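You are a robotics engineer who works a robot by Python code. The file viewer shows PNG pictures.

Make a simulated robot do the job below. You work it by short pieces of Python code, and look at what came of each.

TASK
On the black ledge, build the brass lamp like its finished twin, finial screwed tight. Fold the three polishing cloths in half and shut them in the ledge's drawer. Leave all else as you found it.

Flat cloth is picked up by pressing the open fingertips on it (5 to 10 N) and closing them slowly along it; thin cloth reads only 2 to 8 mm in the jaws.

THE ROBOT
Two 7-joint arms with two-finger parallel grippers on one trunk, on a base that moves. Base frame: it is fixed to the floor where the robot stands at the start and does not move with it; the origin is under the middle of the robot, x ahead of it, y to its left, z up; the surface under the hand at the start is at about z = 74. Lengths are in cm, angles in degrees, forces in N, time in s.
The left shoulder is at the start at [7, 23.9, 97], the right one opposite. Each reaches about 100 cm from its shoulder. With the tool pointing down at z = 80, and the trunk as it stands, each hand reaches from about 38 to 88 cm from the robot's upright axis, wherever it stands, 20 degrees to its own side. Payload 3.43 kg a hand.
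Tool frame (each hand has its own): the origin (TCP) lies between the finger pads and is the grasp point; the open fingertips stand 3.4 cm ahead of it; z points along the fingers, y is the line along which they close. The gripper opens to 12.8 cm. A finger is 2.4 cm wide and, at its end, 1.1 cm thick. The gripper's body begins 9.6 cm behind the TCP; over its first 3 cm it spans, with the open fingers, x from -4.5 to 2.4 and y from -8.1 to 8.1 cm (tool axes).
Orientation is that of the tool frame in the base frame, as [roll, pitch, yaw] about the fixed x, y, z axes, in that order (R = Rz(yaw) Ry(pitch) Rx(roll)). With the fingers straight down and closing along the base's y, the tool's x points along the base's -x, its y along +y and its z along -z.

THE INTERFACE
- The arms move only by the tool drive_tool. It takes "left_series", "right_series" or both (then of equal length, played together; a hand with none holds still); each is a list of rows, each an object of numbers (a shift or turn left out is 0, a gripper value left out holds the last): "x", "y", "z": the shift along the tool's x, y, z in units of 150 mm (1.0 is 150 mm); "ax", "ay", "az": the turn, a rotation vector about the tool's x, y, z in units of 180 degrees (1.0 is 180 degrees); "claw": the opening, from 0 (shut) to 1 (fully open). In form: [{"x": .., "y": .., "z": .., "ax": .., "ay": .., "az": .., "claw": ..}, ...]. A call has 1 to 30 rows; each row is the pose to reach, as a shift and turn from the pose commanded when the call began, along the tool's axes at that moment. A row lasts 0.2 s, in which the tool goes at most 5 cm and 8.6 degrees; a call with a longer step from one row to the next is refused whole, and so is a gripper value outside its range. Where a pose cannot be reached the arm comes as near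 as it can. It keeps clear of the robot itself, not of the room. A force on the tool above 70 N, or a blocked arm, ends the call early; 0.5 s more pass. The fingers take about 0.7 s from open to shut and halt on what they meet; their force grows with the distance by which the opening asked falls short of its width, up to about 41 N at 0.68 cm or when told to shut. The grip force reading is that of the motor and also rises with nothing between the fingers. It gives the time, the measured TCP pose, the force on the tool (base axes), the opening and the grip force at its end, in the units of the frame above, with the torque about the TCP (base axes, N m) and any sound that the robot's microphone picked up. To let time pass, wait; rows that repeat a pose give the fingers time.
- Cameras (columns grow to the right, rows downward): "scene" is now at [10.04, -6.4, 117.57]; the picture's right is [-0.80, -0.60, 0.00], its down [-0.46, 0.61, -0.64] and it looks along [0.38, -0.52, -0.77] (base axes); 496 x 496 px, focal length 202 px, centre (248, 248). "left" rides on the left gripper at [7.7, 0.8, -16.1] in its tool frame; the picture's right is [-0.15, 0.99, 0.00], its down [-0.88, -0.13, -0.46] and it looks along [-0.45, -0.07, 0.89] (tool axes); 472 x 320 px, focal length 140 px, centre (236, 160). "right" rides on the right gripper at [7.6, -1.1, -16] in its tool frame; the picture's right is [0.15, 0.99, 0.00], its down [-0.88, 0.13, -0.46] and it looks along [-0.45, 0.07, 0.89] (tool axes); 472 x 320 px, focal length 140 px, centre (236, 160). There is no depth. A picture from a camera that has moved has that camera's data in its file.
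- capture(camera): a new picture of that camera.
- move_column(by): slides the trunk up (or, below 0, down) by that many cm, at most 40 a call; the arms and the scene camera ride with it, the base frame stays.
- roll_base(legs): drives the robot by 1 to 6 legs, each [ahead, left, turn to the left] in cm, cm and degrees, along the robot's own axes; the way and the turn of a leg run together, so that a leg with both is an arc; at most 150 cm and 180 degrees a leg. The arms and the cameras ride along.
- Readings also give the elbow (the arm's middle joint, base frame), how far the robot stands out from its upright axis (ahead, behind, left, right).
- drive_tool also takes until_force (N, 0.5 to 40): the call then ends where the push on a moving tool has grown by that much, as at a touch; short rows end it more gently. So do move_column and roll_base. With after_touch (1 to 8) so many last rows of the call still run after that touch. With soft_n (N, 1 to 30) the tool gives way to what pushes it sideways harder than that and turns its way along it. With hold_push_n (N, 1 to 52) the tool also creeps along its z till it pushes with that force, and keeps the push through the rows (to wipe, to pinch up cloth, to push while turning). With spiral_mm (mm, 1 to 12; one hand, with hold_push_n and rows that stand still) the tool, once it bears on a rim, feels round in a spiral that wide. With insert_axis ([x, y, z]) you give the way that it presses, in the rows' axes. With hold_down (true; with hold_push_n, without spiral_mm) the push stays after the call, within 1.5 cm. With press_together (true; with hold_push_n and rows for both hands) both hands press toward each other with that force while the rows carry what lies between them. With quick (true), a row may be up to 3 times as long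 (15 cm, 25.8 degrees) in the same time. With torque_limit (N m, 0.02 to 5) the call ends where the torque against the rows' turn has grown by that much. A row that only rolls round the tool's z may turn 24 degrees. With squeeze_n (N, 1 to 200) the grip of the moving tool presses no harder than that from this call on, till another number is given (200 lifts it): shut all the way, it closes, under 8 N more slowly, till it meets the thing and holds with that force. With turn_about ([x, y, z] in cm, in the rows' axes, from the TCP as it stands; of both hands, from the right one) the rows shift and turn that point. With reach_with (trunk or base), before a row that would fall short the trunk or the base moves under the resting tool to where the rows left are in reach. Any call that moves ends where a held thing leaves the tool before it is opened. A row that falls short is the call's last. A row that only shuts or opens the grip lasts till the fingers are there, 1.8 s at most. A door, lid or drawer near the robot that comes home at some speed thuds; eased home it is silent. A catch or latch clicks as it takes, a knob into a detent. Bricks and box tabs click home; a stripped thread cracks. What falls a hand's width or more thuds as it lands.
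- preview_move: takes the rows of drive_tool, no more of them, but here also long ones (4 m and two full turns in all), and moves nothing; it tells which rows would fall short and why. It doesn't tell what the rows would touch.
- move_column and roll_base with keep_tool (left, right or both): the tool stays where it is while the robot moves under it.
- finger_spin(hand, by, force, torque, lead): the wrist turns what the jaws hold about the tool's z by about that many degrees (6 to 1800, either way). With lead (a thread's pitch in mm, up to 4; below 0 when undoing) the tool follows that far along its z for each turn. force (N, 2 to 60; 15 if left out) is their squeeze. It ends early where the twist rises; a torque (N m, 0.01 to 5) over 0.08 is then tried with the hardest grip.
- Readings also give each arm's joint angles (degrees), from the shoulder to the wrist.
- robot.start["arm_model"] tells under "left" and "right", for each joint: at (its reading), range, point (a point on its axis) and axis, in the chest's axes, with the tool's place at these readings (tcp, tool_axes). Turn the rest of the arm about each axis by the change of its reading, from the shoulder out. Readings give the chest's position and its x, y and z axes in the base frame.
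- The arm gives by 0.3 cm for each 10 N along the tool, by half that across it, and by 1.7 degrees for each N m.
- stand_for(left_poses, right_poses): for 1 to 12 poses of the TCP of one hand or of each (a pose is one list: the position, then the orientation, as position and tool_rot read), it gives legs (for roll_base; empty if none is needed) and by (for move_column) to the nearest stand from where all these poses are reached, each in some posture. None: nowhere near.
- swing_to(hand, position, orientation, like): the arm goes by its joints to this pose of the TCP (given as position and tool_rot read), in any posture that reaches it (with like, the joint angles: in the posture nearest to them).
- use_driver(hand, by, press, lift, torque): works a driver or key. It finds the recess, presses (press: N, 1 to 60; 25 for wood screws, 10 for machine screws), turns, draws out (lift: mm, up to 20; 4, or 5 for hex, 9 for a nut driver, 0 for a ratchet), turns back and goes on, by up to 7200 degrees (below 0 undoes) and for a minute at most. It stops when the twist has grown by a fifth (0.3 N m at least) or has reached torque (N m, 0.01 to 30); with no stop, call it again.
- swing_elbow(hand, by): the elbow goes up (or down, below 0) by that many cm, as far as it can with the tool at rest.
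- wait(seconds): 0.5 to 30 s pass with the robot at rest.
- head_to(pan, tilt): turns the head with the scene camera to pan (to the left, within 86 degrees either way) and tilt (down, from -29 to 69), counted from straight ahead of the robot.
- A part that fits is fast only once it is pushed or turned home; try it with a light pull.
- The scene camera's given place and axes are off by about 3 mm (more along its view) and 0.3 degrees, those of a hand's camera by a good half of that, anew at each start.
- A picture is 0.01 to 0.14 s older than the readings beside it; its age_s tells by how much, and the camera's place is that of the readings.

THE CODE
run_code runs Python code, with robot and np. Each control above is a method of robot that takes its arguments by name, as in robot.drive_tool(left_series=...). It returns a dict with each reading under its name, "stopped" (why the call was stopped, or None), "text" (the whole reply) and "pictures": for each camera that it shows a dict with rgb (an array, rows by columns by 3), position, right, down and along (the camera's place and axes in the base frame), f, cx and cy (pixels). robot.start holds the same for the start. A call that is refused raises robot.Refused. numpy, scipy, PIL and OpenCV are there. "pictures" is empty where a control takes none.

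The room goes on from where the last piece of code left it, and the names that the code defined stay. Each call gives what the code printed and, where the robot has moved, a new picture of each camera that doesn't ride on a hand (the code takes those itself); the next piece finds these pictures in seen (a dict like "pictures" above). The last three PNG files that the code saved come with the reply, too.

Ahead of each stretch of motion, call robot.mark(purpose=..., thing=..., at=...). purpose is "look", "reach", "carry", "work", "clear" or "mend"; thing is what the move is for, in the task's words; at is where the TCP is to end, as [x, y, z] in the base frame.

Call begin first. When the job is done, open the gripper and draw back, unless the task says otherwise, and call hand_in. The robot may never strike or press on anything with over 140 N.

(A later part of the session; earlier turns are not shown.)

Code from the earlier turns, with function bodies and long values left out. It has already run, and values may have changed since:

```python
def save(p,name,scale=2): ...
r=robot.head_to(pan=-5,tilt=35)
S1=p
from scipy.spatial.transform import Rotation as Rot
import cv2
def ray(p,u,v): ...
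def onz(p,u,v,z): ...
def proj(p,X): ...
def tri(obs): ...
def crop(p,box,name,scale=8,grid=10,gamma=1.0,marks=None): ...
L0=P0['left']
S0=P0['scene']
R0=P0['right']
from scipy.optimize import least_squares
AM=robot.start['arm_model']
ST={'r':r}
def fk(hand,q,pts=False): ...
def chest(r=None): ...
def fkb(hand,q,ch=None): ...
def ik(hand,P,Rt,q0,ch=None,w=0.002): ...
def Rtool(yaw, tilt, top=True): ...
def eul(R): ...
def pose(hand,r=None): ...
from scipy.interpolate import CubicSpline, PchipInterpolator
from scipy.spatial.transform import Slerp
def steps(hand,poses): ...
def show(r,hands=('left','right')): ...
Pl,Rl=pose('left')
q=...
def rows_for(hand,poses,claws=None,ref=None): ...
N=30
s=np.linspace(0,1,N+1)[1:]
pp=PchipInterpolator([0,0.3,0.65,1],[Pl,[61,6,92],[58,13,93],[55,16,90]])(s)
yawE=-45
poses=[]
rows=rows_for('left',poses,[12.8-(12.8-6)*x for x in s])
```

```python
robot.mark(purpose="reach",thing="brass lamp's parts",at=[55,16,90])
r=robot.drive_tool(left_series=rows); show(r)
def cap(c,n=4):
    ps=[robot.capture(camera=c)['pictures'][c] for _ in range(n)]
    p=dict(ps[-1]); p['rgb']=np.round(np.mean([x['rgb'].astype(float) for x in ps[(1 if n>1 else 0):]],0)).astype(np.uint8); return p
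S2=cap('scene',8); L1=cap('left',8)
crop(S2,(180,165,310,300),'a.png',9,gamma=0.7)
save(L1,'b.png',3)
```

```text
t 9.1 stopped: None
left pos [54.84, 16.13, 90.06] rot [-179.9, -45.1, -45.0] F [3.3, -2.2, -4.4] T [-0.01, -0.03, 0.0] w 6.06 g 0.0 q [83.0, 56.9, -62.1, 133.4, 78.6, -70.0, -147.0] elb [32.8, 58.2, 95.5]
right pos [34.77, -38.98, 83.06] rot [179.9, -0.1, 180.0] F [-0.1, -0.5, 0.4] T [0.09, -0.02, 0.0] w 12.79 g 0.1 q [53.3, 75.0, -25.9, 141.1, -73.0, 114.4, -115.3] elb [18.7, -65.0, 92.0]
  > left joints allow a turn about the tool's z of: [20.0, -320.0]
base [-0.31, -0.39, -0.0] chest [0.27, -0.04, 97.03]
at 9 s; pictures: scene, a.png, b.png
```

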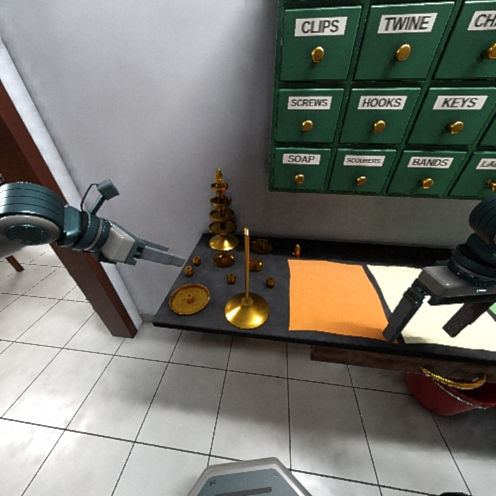

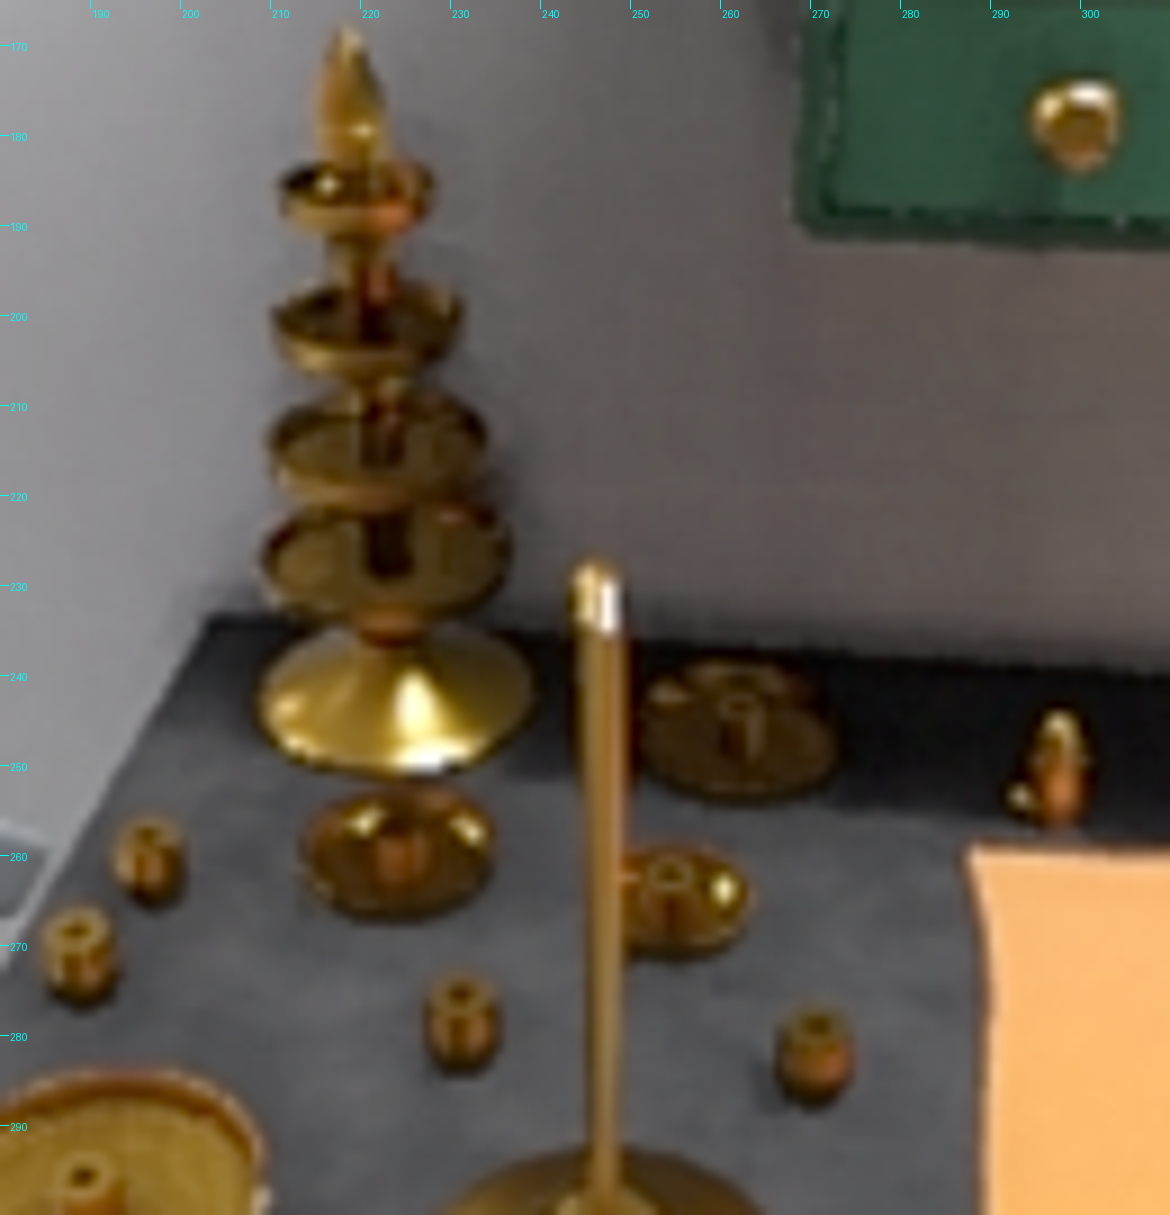

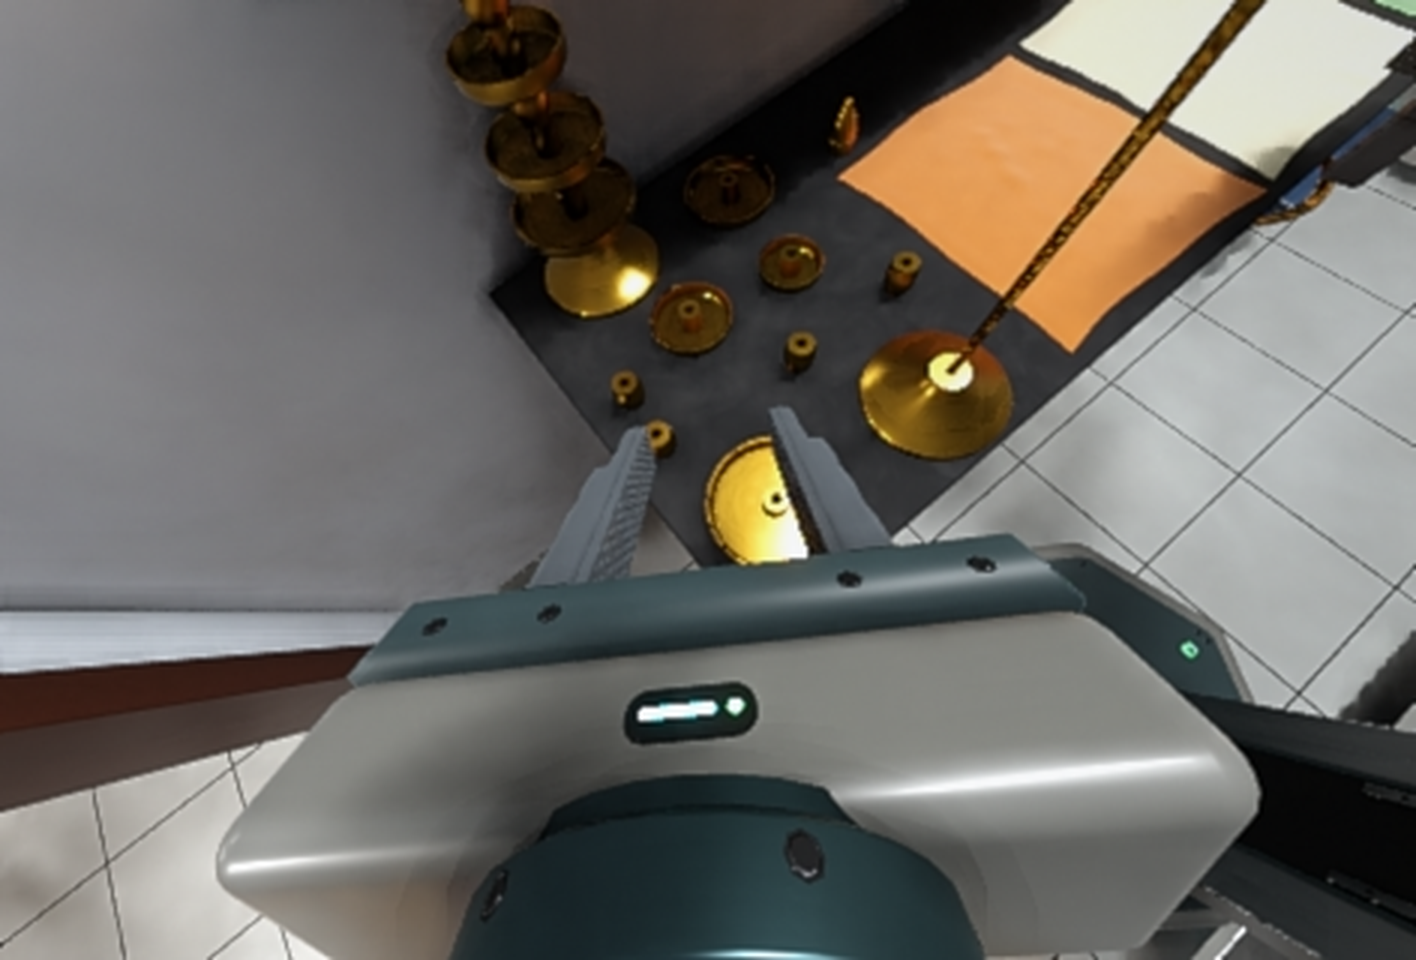

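```python
L1=cap('left',16);S2=cap('scene',16)
crop(L1,(140,0,240,115),'a.png',11,gamma=0.55)
crop(L1,(195,25,345,195),'b.png',8,gamma=0.6)
crop(S2,(200,165,245,255),'c.png',14,gamma=0.6)
r=robot.capture(camera='left');print(r['text'], r.keys())
print({k:v for k,v in L1.items() if k!='rgb'},{k:v for k,v in S2.items() if k!='rgb'})
```

```text
taken dict_keys(['stopped', 'text', 'taken', 'pictures'])
{'position': array([ 49.9 ,  19.67, 106.86]), 'right': array([-0.77, -0.63, -0.11]), 'down': array([-0.58,  0.76, -0.3 ]), 'along': array([ 0.27, -0.17, -0.95]), 'f': 139.5, 'cx': 236.0, 'cy': 160.0, 'age_s': 0.118} {'position': array([ 14.11,  -0.82, 119.81]), 'right': array([-0.09, -1.  , -0.  ]), 'down': array([-0.57,  0.05, -0.82]), 'along': array([ 0.81, -0.07, -0.58]), 'f': 202.0, 'cx': 248.0, 'cy': 248.0, 'age_s': 0.11}
at 9 s; pictures: a.png, b.png, c.png
```

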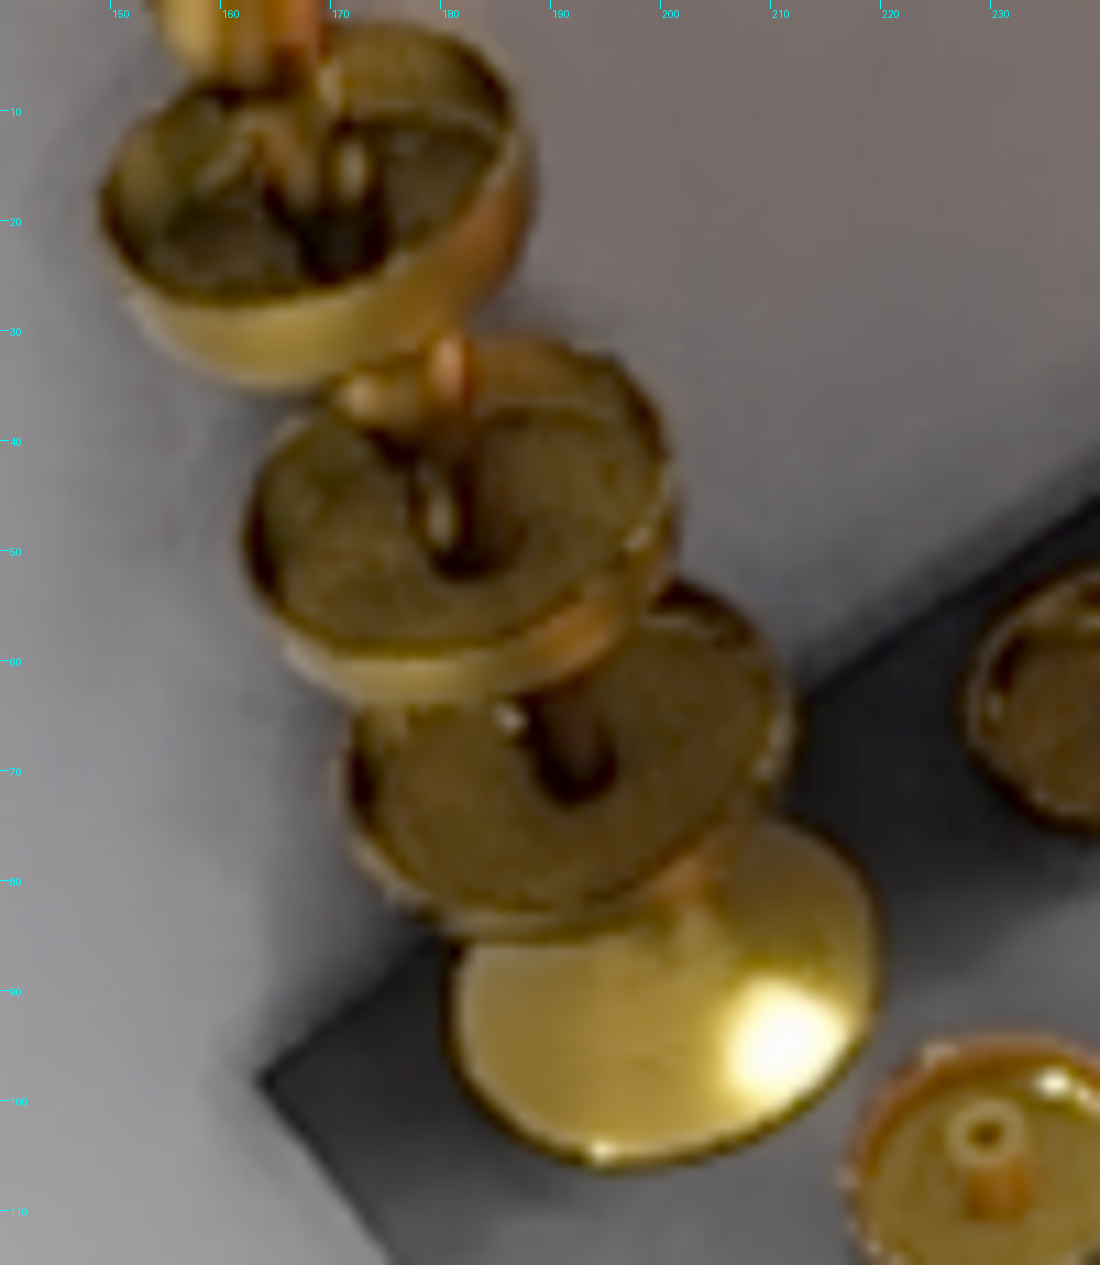

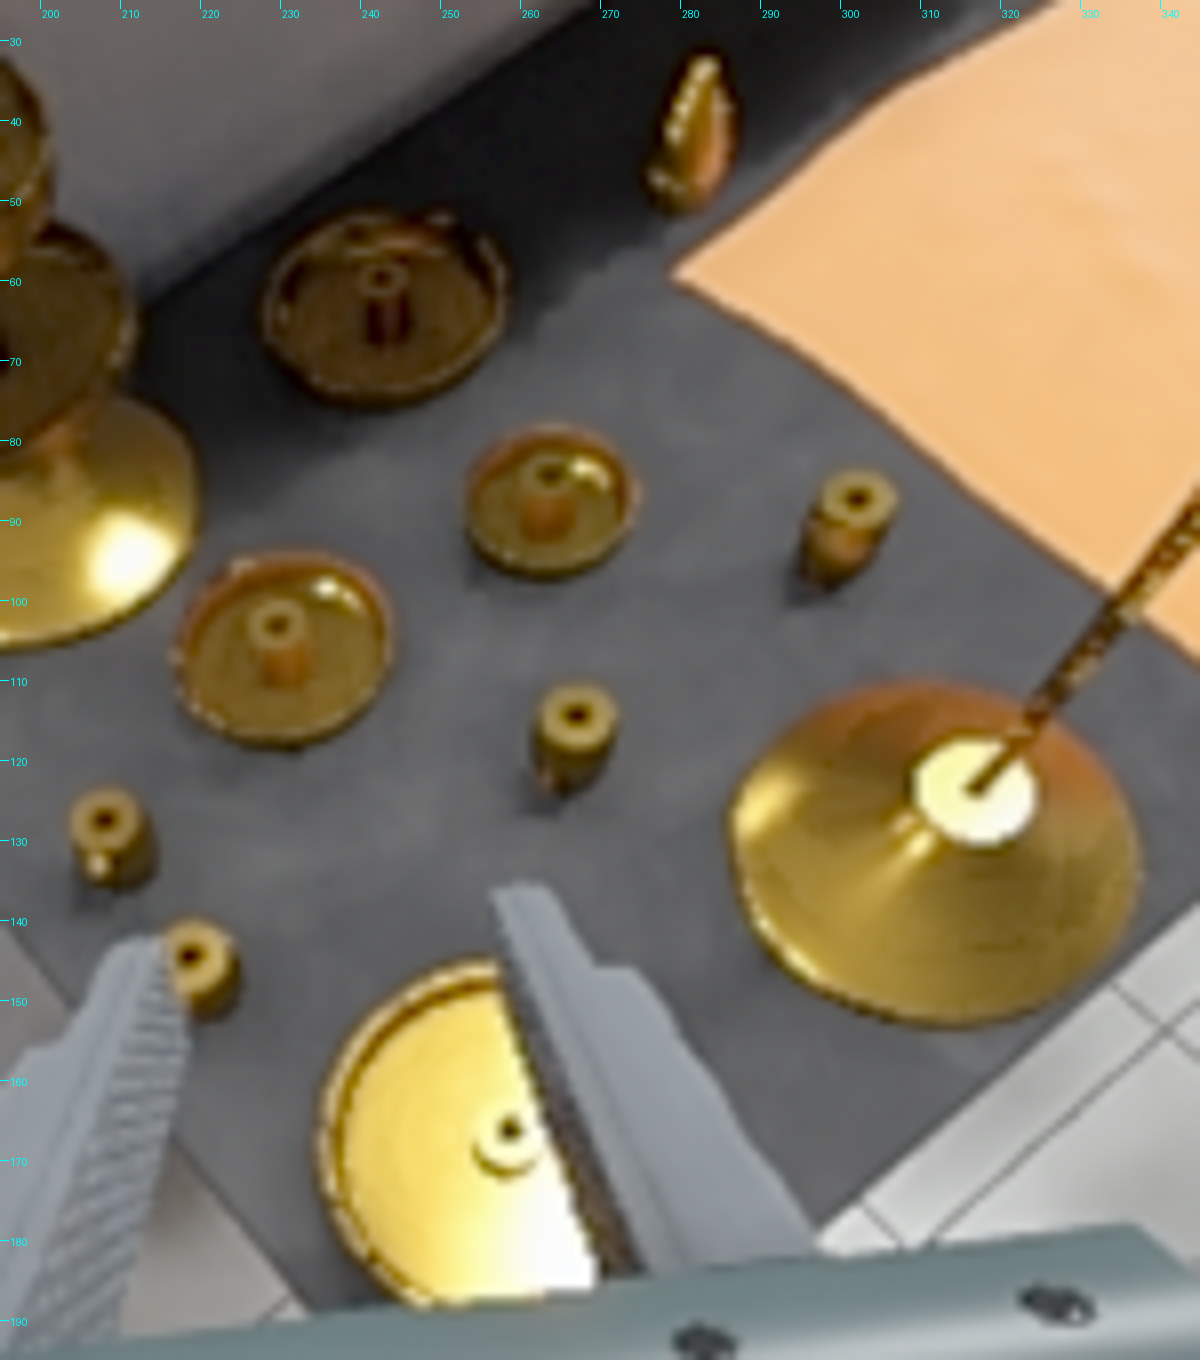

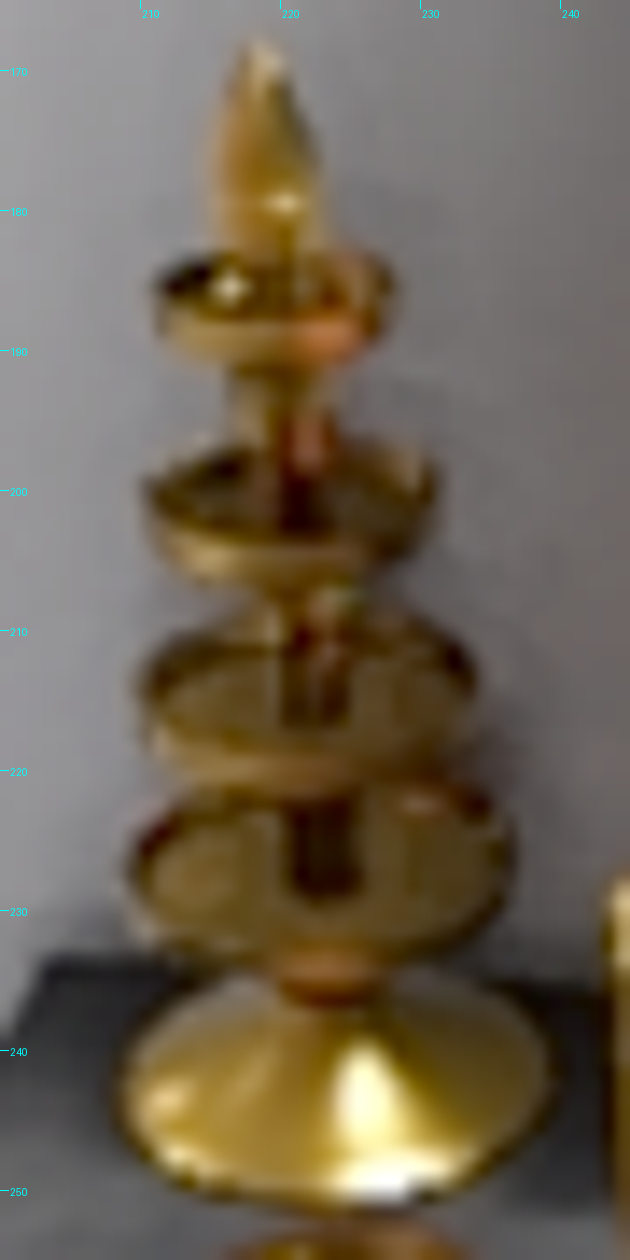

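```python
L0['cam']='left';L1['cam']='left';R0['cam']='right'
for p in (S0,S1,S2):p['cam']='scene'
def cap(c,n=8):
    ps=[robot.capture(camera=c)['pictures'][c] for _ in range(n)]
    p=dict(ps[-1]); p['rgb']=np.round(np.mean([x['rgb'].astype(float) for x in ps[(1 if n>1 else 0):]],0)).astype(np.uint8); p['cam']=c; p['r']=ST['r']; return p
OBS=dict(
 big=[(S1,188.6,295.4),(L0,319.9,65.2),(S0,8,339.6),(L1,258.8,166.2),(S2,189.3,295.7)],
 A=[(S1,270.2,278.3),(L0,176.3,114.3),(S0,112,251.3),(L1,302.2,87.2),(S2,270.8,278.6)],
 B=[(S1,230.5,275),(L0,247,119.3),(S0,57.5,278),(L1,267.2,114.3),(S2,231.2,275.4)],
 C=[(S1,187.7,267.8),(L0,324.3,133.3),(L1,218.6,144.3),(S2,188.6,268.2)],
 D=[(S1,195.6,257.8),(L1,208.2,127.3),(S2,196.3,258)],
 small=[(S1,254,262),(L0,211.3,157.3),(S0,80.8,246),(L1,263.7,84.2),(S2,254.5,262.3)],
 mid=[(L0,262.8,167.5),(L1,229.6,103),(S2,224,257.3)],
 dish3=[(L1,242.7,59.7),(S2,262.3,243.2)],
 rodbase=[(S1,246.7,302),(L0,210,43.5),(S0,95.5,289),(L1,317,123.6)],
 oc1=[(S1,287,259),(L0,163.5,172),(S0,120.8,221.3),(L1,278.7,59)],
 oc2=[(S1,288.5,330.3),(L0,134,1.2),(S0,159.5,283),(L1,358,117.5)],
 fin=[(S2,297.7,244.3),(S0,121,200),(L1,283.3,32)],
 lc=[(S2,202.8,233.5),(L1,163.5,98.3)],
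 )
CAL={'left':np.zeros(8),'right':np.zeros(8),'scene':np.zeros(8)}
def corr(p,c=None):
    c=CAL[p['cam']] if c is None else c
    M=np.c_[p['right'],p['down'],p['along']]
    M2=M@Rot.from_rotvec(np.radians(c[3:6])).as_matrix()
    q=dict(p);q['position']=p['position']+M@c[:3];q['right'],q['down'],q['along']=M2.T;q['f']=p['f']*(1+c[6]);return q
def BA(OBS,fs=1e-4,verbose=True):
    names=list(OBS);cams=['left','right','scene']
    X0=np.array([tri(OBS[n])[0] for n in names])
    sg={'left':[.12,.12,.2,.15,.15,.15,fs,1],'right':[.12,.12,.2,.15,.15,.15,fs,1],'scene':[.25,.25,.4,.25,.25,.25,fs,1]}
    def f(x):
        C={c:x[8*i:8*i+8] for i,c in enumerate(cams)};X=x[24:].reshape(-1,3);o=[]
        for n,Xn in zip(names,X):
            for p,u,v in OBS[n]: o+=list((proj(corr(p,C[p['cam']]),Xn)-[u,v])/0.35)
        for c in cams:o+=list(C[c]/sg[c])
        return np.array(o)
    s=least_squares(f,np.r_[np.zeros(24),X0.ravel()],loss='soft_l1')
    C={c:s.x[8*i:8*i+8] for i,c in enumerate(cams)};X=dict(zip(names,s.x[24:].reshape(-1,3)))
    if verbose:
        print('cost',s.cost); 
        for c in cams: print(c,np.round(C[c],3).tolist())
        for n in names: print(n,X[n],[np.round(proj(corr(p,C[p['cam']]),X[n])-[u,v],1).tolist() for p,u,v in OBS[n]])
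    return C,X
C_,X_=BA(OBS)
C2,X2=BA(OBS,fs=0.03)
```

```text
cost 20.808392580442074
left [0.128, 0.078, -0.099, -0.059, -0.064, -0.001, 0.0, -0.0]
right [0.0, 0.0, -0.0, 0.0, 0.0, 0.0, -0.0, -0.0]
scene [0.029, 0.516, 0.351, -0.332, 0.281, 0.147, -0.0, -0.0]
big [53.58 11.97 75.62] [[-0.1, 0.1], [-0.0, -0.0], [0.1, -0.0], [-0.0, -0.2], [-0.3, -0.1]]
A [ 57.19 -11.75  76.39] [[0.2, 0.4], [0.0, 0.1], [-0.3, -0.2], [0.0, -0.1], [-0.1, 0.3]]
B [59.79  0.06 76.39] [[0.2, 0.3], [0.0, -0.0], [-0.1, -0.1], [-0.0, -0.1], [-0.1, 0.1]]
C [64.33 13.59 76.46] [[0.1, 0.3], [0.0, 0.2], [0.2, -0.1], [-0.4, 0.0]]
D [69.73 11.69 76.27] [[0.2, -0.1], [0.0, 0.3], [-0.0, -0.1]]
small [66.44 -7.94 75.53] [[0.1, 0.0], [0.0, 0.2], [0.0, -0.0], [0.2, 0.2], [-0.1, -0.0]]
mid [70.49  2.3  75.35] [[-0.0, 0.1], [0.1, 0.4], [0.1, -0.3]]
dish3 [ 77.44 -12.28  75.5 ] [[-0.0, -0.1], [-0.1, 0.2]]
rodbase [48.95 -3.78 77.19] [[-0.4, -1.3], [-0.0, -0.1], [0.7, 0.3], [-0.2, -0.3]]
oc1 [ 69.44 -20.34  73.5 ] [[0.2, 0.0], [0.0, 0.2], [-0.1, 0.1], [0.2, 0.2]]
oc2 [ 41.89 -13.64  73.51] [[0.1, -0.1], [0.1, -0.2], [0.2, -0.3], [-1.0, 0.0]]
fin [ 71.6  -24.21  78.24] [[0.4, 0.2], [-0.2, 0.2], [-0.1, -0.2]]
lc [90.79 11.67 73.28] [[0.1, -0.2], [0.0, 0.1]]
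cost 19.19003992142993
left [0.102, 0.079, -0.107, -0.015, -0.025, -0.048, 0.013, 0.0]
right [0.0, 0.0, 0.0, 0.0, -0.0, 0.0, 0.0, -0.0]
scene [0.075, 0.42, 0.82, -0.581, 0.275, 0.151, -0.005, -0.0]
big [53.67 11.93 75.36] [[-0.0, 0.0], [-0.1, -0.0], [0.1, 0.0], [-0.0, -0.1], [-0.2, -0.2]]
A [ 57.33 -11.82  76.03] [[0.2, 0.5], [0.0, 0.1], [-0.3, -0.2], [0.1, -0.1], [-0.1, 0.3]]
B [59.91  0.03 76.07] [[0.2, 0.3], [-0.0, -0.0], [-0.1, -0.1], [-0.1, -0.1], [-0.1, 0.0]]
C [64.42 13.55 76.18] [[0.2, 0.2], [0.0, 0.1], [0.1, -0.1], [-0.3, -0.1]]
D [69.74 11.67 76.02] [[0.3, -0.1], [0.0, 0.3], [-0.0, -0.2]]
small [66.59 -7.98 75.17] [[0.0, 0.0], [0.0, 0.1], [0.0, -0.0], [0.2, 0.1], [-0.2, -0.1]]
mid [70.59  2.27 75.04] [[-0.0, 0.0], [0.1, 0.3], [0.1, -0.3]]
dish3 [ 77.59 -12.35  75.06] [[-0.0, -0.2], [-0.1, 0.3]]
rodbase [49.03 -3.83 76.91] [[-0.4, -1.2], [0.0, -0.0], [0.6, 0.3], [0.0, -0.2]]
oc1 [ 69.64 -20.41  73.06] [[0.1, 0.0], [-0.0, 0.2], [-0.1, 0.1], [0.1, 0.1]]
oc2 [ 41.96 -13.71  73.23] [[0.1, -0.1], [0.1, -0.2], [0.1, -0.4], [-0.5, 0.0]]
fin [ 71.78 -24.3   77.82] [[0.3, 0.3], [-0.2, 0.3], [-0.1, -0.3]]
lc [90.58 11.64 73.06] [[0.1, -0.2], [0.0, 0.1]]
at 9 s; pictures: none, as the robot has not moved
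```

```python
CAL.update(C_);XP=X_
def c_(p): return corr(p)
tw=tri([(c_(S2),222.7,226.7),(c_(L1),191.5,68)]);print('tier1',tw)
print('tier2',tri([(c_(S2),221.8,214.3),(c_(L1),181.5,45)]))
print('tier3',tri([(c_(S2),220.6,200.7),(c_(L1),168,14.7)]))
def onaxis(p,u,v,xy):
    d=ray(p,u,v);t=((np.array(xy)-p['position'][:2])@d[:2])/(d[:2]@d[:2]);return p['position']+t*d,t*(d@p['along'])
for (u,v,w) in [(224,242.7,30.5),(222.7,226.7,28),(221.8,214.3,24.5),(220.6,200.7,21.2),(219.6,185.7,17.5),(218.7,168,7.5)]:
    X,t=onaxis(c_(S2),u,v,tw[0][:2]);print(X,w*t/202)
for n,w in dict(small=18,mid=21.5,dish3=23.5,big=39,B=8.3,A=8.7).items():
    print(n,w*((XP[n]-S2['position'])@S2['along'])/202)
print('rod top',onaxis(c_(S2),246.2,228.6,XP['rodbase'][:2]))
print('cab',tri([(c_(S2),268.5,189.5),(c_(S0),19,146)]),tri([(c_(S2),299.5,179.5),(c_(S0),48.5,116)]))
def circ(p,X,rad,n=40):
    a=np.linspace(0,2*np.pi,n,endpoint=False);return [proj(c_(p),np.array(X)+rad*np.array([np.cos(t),np.sin(t),0])) for t in a]
m=[]
for n in 'ABC': m+=circ(L0,XP[n],1.25,16)+circ(L0,XP[n],0.35,8)
for n,rad in dict(big=5.5,mid=3.9,small=3.1).items(): m+=circ(L0,XP[n],1.0,16)+circ(L0,XP[n]-[0,0,0.6],rad)
m+=circ(L0,XP['rodbase'],1.8)+circ(L0,[*XP['rodbase'][:2],73.7],6)
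crop(L0,(160,0,365,190),'a.png',7,gamma=0.7,marks=m)
```

```text
tier1 (array([82.42,  2.47, 80.84]), [array([ 0.02, -0.08]), array([0.06, 0.17])])
tier2 (array([82.47,  2.4 , 86.18]), [array([ 0.07, -0.46]), array([0.43, 0.95])])
tier3 (array([82.4 ,  2.45, 91.5 ]), [array([ 0.01, -0.52]), array([0.67, 1.31])])
[82.41  2.49 73.4 ] 12.336702832678311
[82.41  2.49 80.8 ] 10.729313145529016
[82.42  2.44 86.02] 9.020889651219367
[82.42  2.47 91.29] 7.4835384890647765
[82.42  2.39 96.62] 5.909708731136853
[ 82.43   2.21 102.34] 2.4099230254219193
small 6.115313981242197
mid 7.588625049153797
dish3 9.064618859587965
big 10.947024440153797
B 2.5537046526995586
A 2.622032962089897
rod top (array([48.95, -3.76, 98.93]), np.float64(40.23290225179092))
cab (array([ 74.23, -12.84,  97.75]), [array([ 0.09, -0.15]), array([0.08, 0.3 ])]) (array([ 63.83, -18.5 , 103.78]), [array([ 0.16, -0.26]), array([0.11, 0.47])])
at 9 s; pictures: a.png
```

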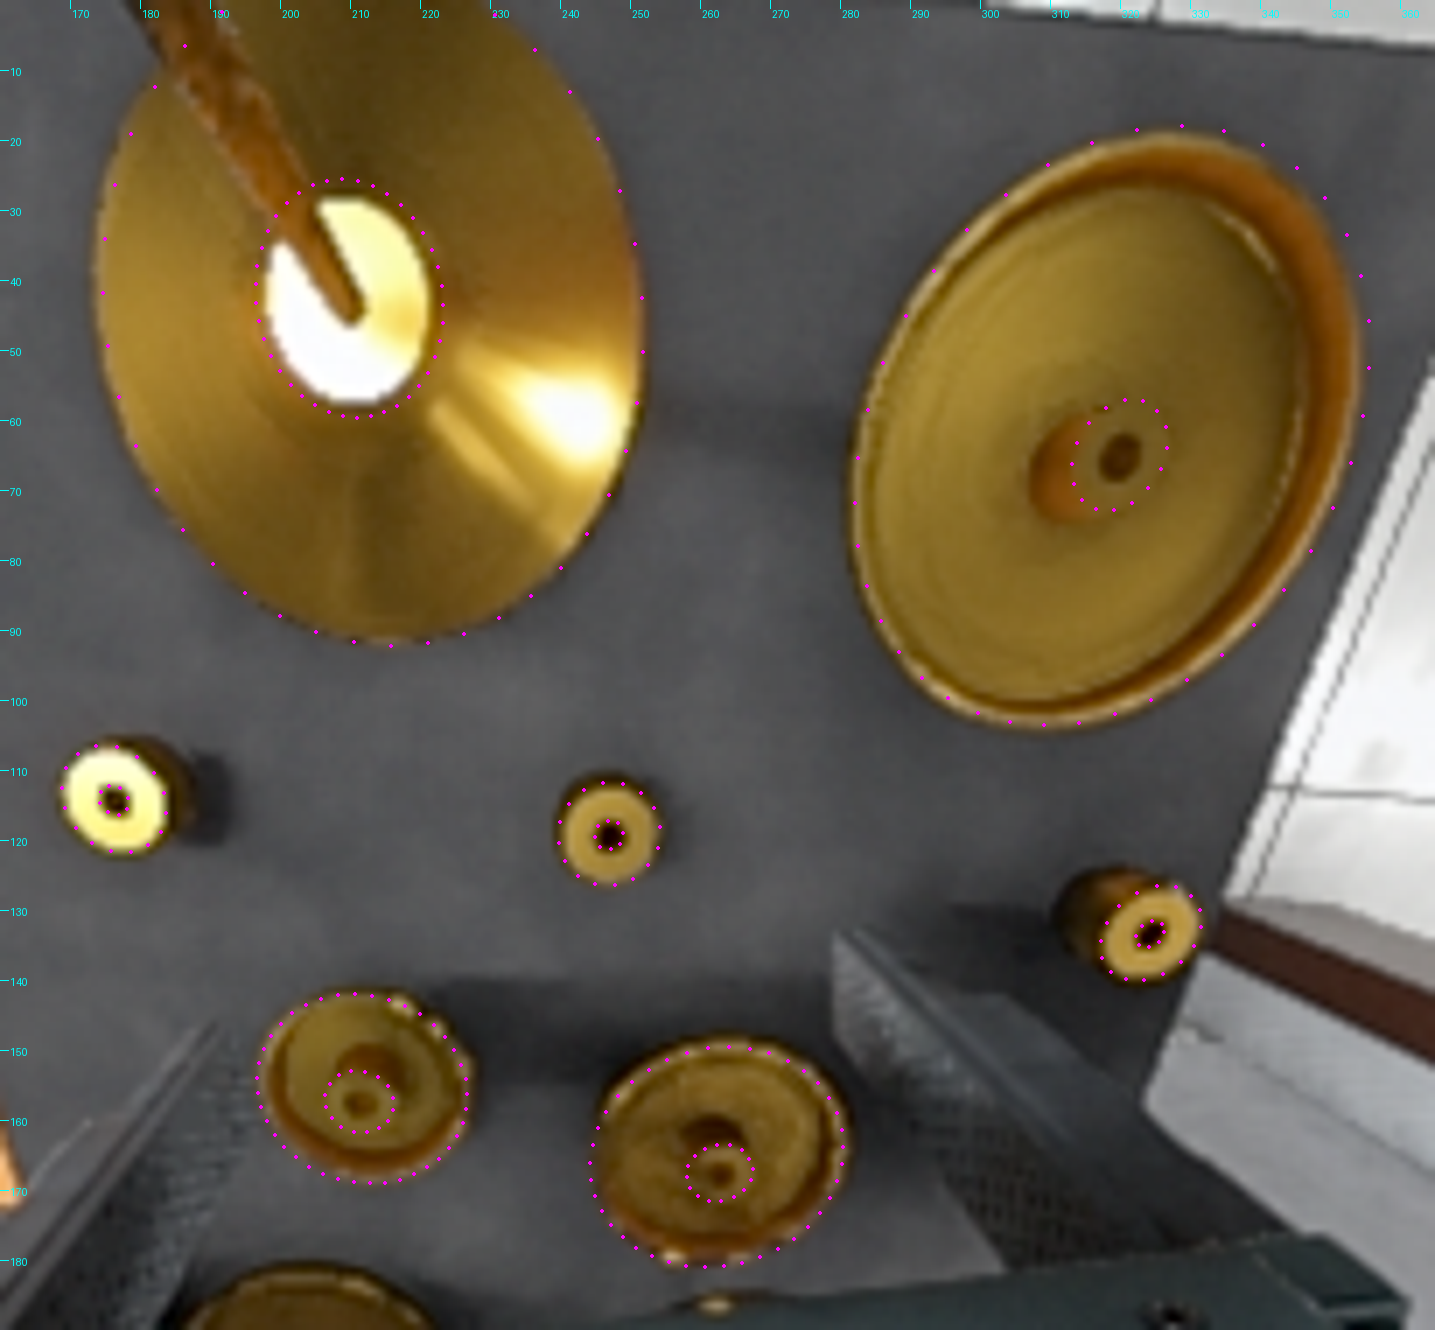

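```python
# ledge frame
e=[onz(c_(S2),u,v,73.4) for u,v in [(153,321.8),(315,338.7),(495,352)]]
b=[onz(c_(S2),u,v,73.4) for u,v in [(202.8,233.5),(310,239)]]
print(e,b)
ang=np.degrees(np.arctan2(*(e[0]-e[1])[:2]));print(ang,np.degrees(np.arctan2(*(e[1]-e[2])[:2])),np.degrees(np.arctan2(*(b[0]-b[1])[:2])))
U=np.array([np.cos(np.radians(-11.5)),np.sin(np.radians(-11.5)),0]);V=np.array([-U[1],U[0],0]);Z=np.array([0,0,1.])
print([x@U for x in e+b])
def sample(p,X):
    q=c_(p);d=X-q['position'];z=d@q['along']
    mx=(q['cx']+q['f']*(d@q['right'])/z-0.5).astype(np.float32);my=(q['cy']+q['f']*(d@q['down'])/z-0.5).astype(np.float32)
    return cv2.remap(p['rgb'],mx,my,cv2.INTER_CUBIC)
vv,zz=np.meshgrid(np.arange(5,-50,-0.15),np.arange(125,90,-0.15))
for d in range(60,82,2):
    X=d*U+vv[...,None]*V+zz[...,None]*Z
    a=sample(S0,X).astype(float).mean(2);b_=sample(S2,X).astype(float).mean(2);m=(a>0)&(b_>0)&(zz>100)&(zz<112)&(vv<-3)&(vv>-35)
    print(d,np.corrcoef(a[m],b_[m])[0,1].round(3),end=' | ')
```

```text
[array([47.54, 20.61, 73.4 ]), array([ 39.2 , -19.33,  73.4 ]), array([ 32.32, -58.82,  73.4 ])] [array([90.41, 11.66, 73.4 ]), array([ 81.88, -33.1 ,  73.4 ])]
11.798012378170567 9.877824447655575 10.792107222843716
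[np.float64(42.47890689570629), np.float64(42.26670587290714), np.float64(43.4014752483497), np.float64(86.27220179591521), np.float64(86.83508798853657)]
60 0.335 | 62 0.437 | 64 0.543 | 66 0.691 | 68 0.866 | 70 0.923 | 72 0.85 | 74 0.752 | 76 0.665 | 78 0.606 | 80 0.531 |
at 9 s; pictures: none, as the robot has not moved
```

```python
def path(hand,way,vmax=3.0,wmax=7.0,start=None,nmin=2,ease=True):
    """way: list of (P,R); smooth path through them"""
    P0_,R0_=start or pose(hand)
    Ps=np.array([P0_]+[np.array(w[0],float) for w in way]);Rs=Rot.from_matrix([R0_]+[w[1] for w in way])
    seg=[max(np.linalg.norm(Ps[i+1]-Ps[i])/vmax,np.degrees((Rs[i].inv()*Rs[i+1]).magnitude())/wmax,1e-3) for i in range(len(way))]
    T=np.r_[0,np.cumsum(seg)]
    fp=PchipInterpolator(T,Ps);fr=Slerp(T,Rs)
    n=max(nmin,int(np.ceil(T[-1]))+(2 if ease else 0))
    w=np.ones(n)
    if ease and n>=5: w[0]=w[-1]=0.35;w[1]=w[-2]=0.75
    elif ease and n>=3: w[0]=w[-1]=0.5
    t=np.minimum(np.cumsum(w)/w.sum()*T[-1],T[-1])
    return [(fp(x),fr(x).as_matrix()) for x in t],t,T
def go(hand,way,claw=None,vmax=3.0,wmax=7.0,preview=False,claw_span=(0,1),hold=0,ease=True,**kw):
    poses,t,T=path(hand,way,vmax,wmax,ease=ease)
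    cl=None
    if claw is not None:
        w0=ST['r'][hand+'_width'];f=np.clip((t/T[-1]-claw_span[0])/(claw_span[1]-claw_span[0]),0,1)
        cl=[None if x<=0 else w0+(claw-w0)*x for x in f]
    poses+= [poses[-1]]*hold
    if cl is not None: cl+=[cl[-1]]*hold
    rows=rows_for(hand,poses,cl)
    if preview:
        print(len(rows),steps(hand,poses),robot.preview_move(**{hand+'_series':rows})['text']);return
    r=robot.drive_tool(**{hand+'_series':rows},**kw);show(r,(hand,));return r
def hv(yaw): return np.array([np.cos(np.radians(yaw)),np.sin(np.radians(yaw)),0])
ZL=73.4;H=1.5;ZG=ZL+0.7+3.25
def gp(xy,yaw,z=None): return (np.array([xy[0],xy[1],ZG if z is None else z])-H*hv(yaw),Rtool(yaw,45))
g=gp(XP['C'],-45)
pre=(g[0]+[0,0,4]-1.5*hv(-45),g[1])
go('left',[pre,g,(g[0]+[0,0,10],g[1]),gp(XP['rodbase'],-45,104),gp(XP['rodbase'],-45,80)],preview=True,vmax=4.5)
robot.mark(purpose="reach",thing="first spacer of the brass lamp",at=g[0].tolist())
go('left',[pre],claw=5)
L2=cap('left');crop(L2,(170,70,310,200),'a.png',8,gamma=0.7,marks=sum([circ(L2,XP[n],1.3,16)+[proj(c_(L2),XP[n])] for n in ['C','D','B']],[]))
save(L2,'b.png',2.5)
```

```text
20 [6.01 0.05] every row is in reach
t 11.1 stopped: None
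left pos [62.25, 15.69, 81.3] rot [179.9, -44.9, -45.1] F [3.0, -1.9, -4.0] T [-0.02, -0.04, 0.01] w 4.96 g 0.2 q [73.8, 53.1, -66.9, 122.3, 69.8, -61.7, -155.9] elb [34.3, 56.4, 90.4]
  > left joints allow a turn about the tool's z of: [20.0, -350.0]
base [-0.31, -0.39, -0.0] chest [0.29, -0.05, 97.03]
at 11 s; pictures: scene, a.png, b.png
```

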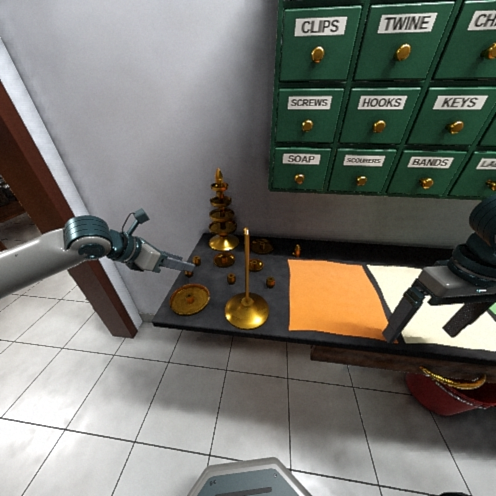

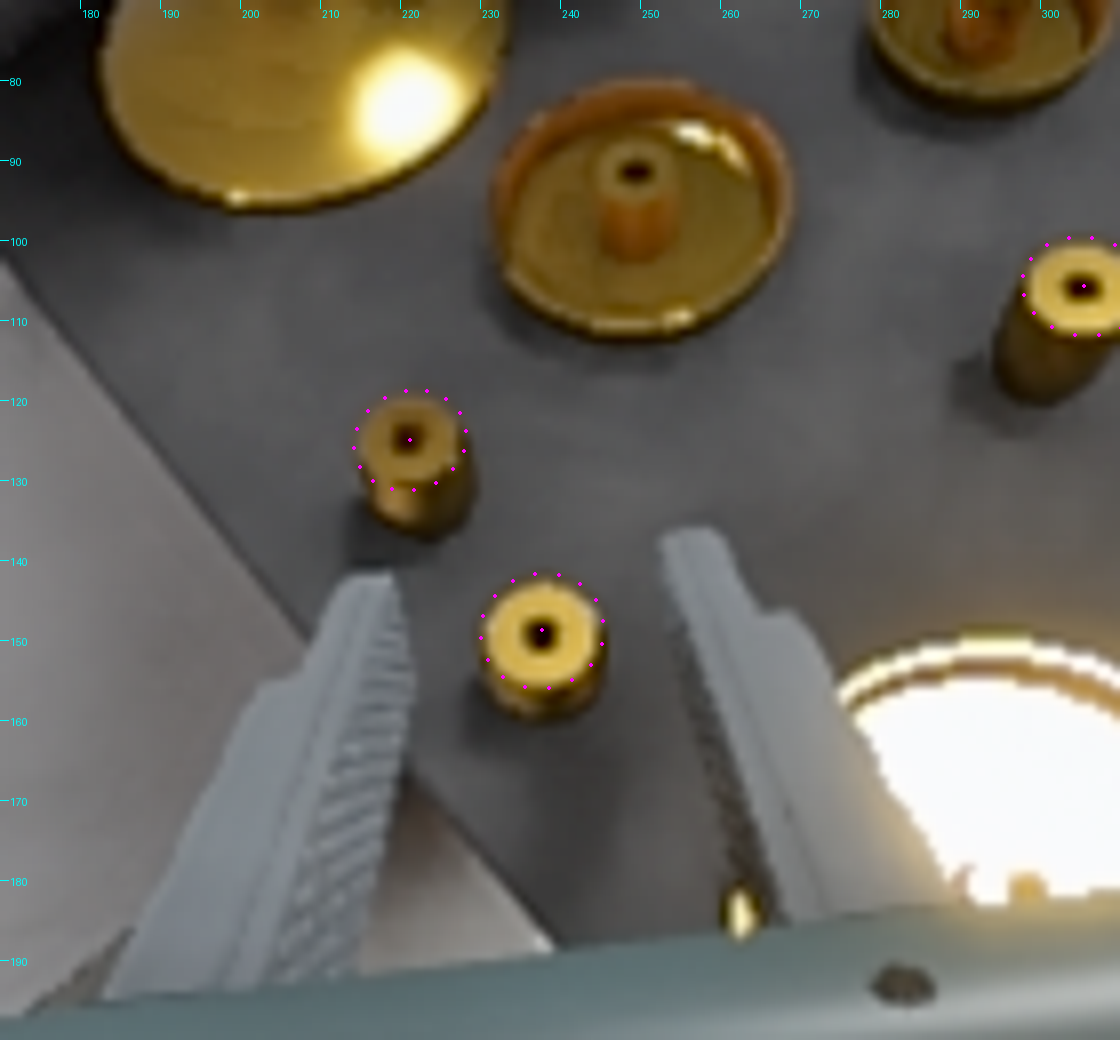

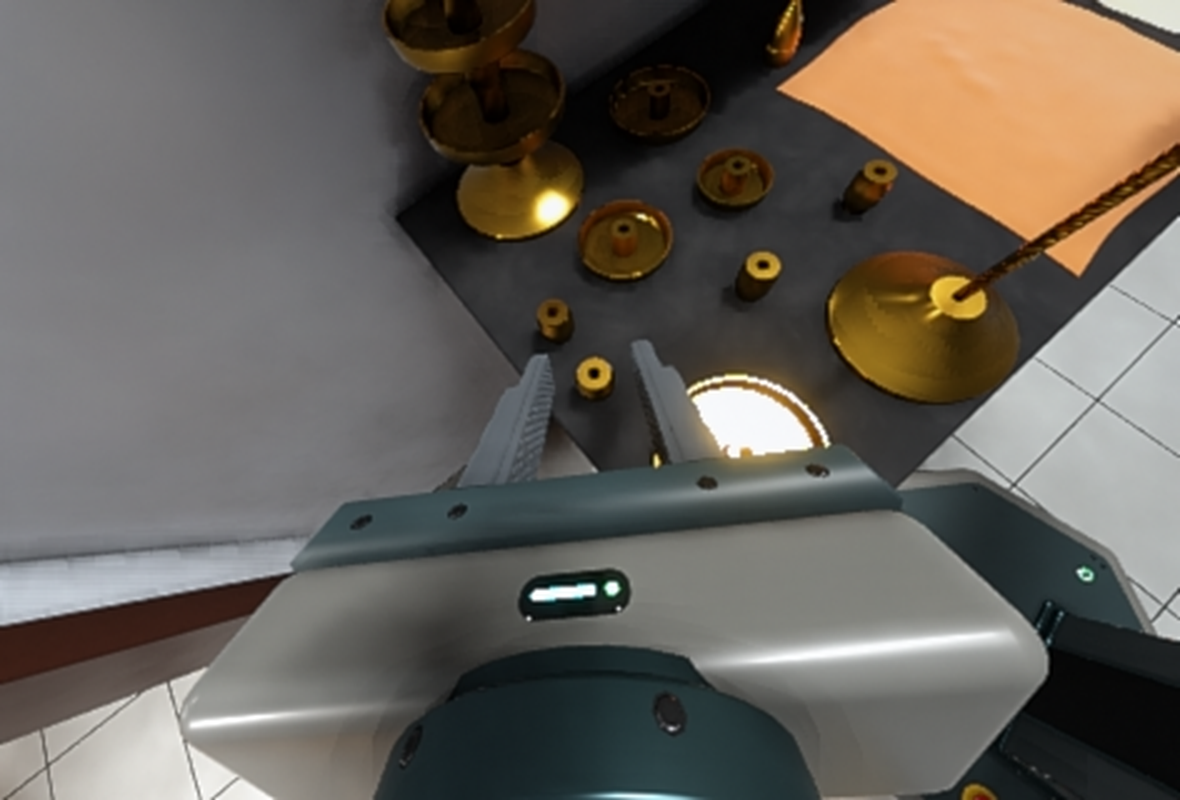

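```python
def blob(p,u,v,rad=3.2,dark=True):
    g=p['rgb'].astype(float)[...,:2].mean(2)
    for _ in range(4):
        yy,xx=np.mgrid[int(v)-8:int(v)+9,int(u)-8:int(u)+9];d=np.hypot(xx+.5-u,yy+.5-v);a=g[yy,xx]
        m=d<rad; hi=np.percentile(a[m],85);lo=a[m].min()
        w=np.clip(hi-(hi-lo)*0.25-a,0,None)*m
        u,v=((xx+.5)*w).sum()/w.sum(),((yy+.5)*w).sum()/w.sum()
    return u,v
def addobs(p,names,rad=3.0):
    for n in names:
        uv=proj(c_(p),XP[n]);b=blob(p,*uv,rad=rad);print(n,uv,np.array(b));OBS[n].append((p,*b))
addobs(L2,['A','B','C','D','small','mid'],2.6)
C_,X_=BA(OBS,verbose=False);CAL.update(C_);XP.update(X_);print({k:v for k,v in XP.items()},CAL)
def grip(hand,sq=25,w=0,n=1):
    r=robot.drive_tool(**{hand+'_series':[{'claw':w/12.8}]*n},squeeze_n=sq);show(r,(hand,));return r
g=gp(XP['C'],-45)
go('left',[g],vmax=1.5,until_force=6)
```

```text
A [352.34  68.14] [352.11  68.46]
B [305.45 105.74] [305.17 105.93]
C [237.75 148.73] [237.63 149.45]
D [221.24 124.94] [220.96 124.83]
small [295.52  66.08] [295.07  66.13]
mid [249.34  91.9 ] [249.57  91.55]
{'big': array([53.59, 11.96, 75.58]), 'A': array([ 57.21, -11.77,  76.31]), 'B': array([59.81,  0.06, 76.32]), 'C': array([64.34, 13.62, 76.38]), 'D': array([69.8 , 11.68, 76.19]), 'small': array([66.51, -7.96, 75.44]), 'mid': array([70.45,  2.29, 75.42]), 'dish3': array([ 77.48, -12.3 ,  75.43]), 'rodbase': array([48.96, -3.78, 77.16]), 'oc1': array([ 69.48, -20.37,  73.43]), 'oc2': array([ 41.9 , -13.65,  73.47]), 'fin': array([ 71.63, -24.23,  78.18]), 'lc': array([90.86, 11.67, 73.19])} {'left': array([ 0.14,  0.06, -0.08, -0.1 , -0.08, -0.02,  0.  ,  0.  ]), 'right': array([ 0.,  0.,  0.,  0.,  0., -0.,  0., -0.]), 'scene': array([ 0.02,  0.53,  0.38, -0.35,  0.3 ,  0.16, -0.  ,  0.  ])}
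t 13.3 stopped: None
left pos [63.26, 14.67, 77.45] rot [179.9, -44.9, -45.1] F [-0.2, 0.1, 0.1] T [-0.01, -0.02, 0.03] w 4.96 g 0.0 q [70.2, 51.3, -68.6, 120.4, 65.1, -59.1, -156.0] elb [34.8, 55.5, 88.3]
  > left joints allow a turn about the tool's z of: [20.0, -360.0]
base [-0.31, -0.39, -0.0] chest [0.3, -0.05, 97.03]
at 13 s; pictures: scene
```

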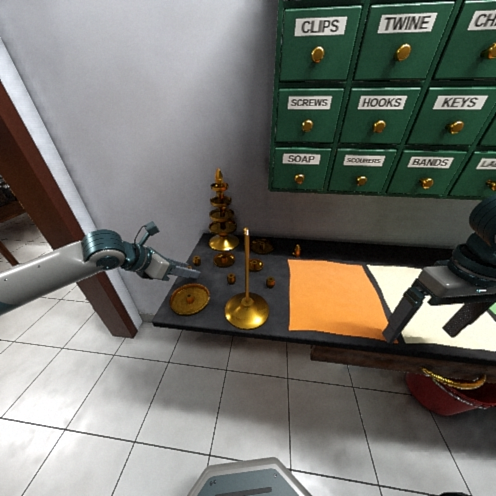

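```python
if ST['r']['stopped'] is None:
    grip('left',30)
L3=cap('left');crop(L3,(190,100,290,190),'a.png',10,gamma=0.7,marks=sum([circ(L3,XP[n],1.3,16)+[proj(c_(L3),XP[n])] for n in ['C','D']],[]))
S3=cap('scene');crop(S3,(150,230,230,300),'b.png',12,gamma=0.7)
```

```text
t 15.0 stopped: None
left pos [63.27, 14.66, 77.34] rot [-179.8, -45.0, -45.1] F [0.5, 0.7, 0.3] T [0.0, 0.04, 0.01] w 2.58 g 24.5 q [70.1, 51.3, -68.6, 120.6, 64.4, -59.1, -155.5] elb [34.8, 55.5, 88.3]
  > left joints allow a turn about the tool's z of: [20.0, -360.0]
base [-0.31, -0.39, -0.0] chest [0.3, -0.05, 97.03]
at 15 s; pictures: scene, a.png, b.png
```

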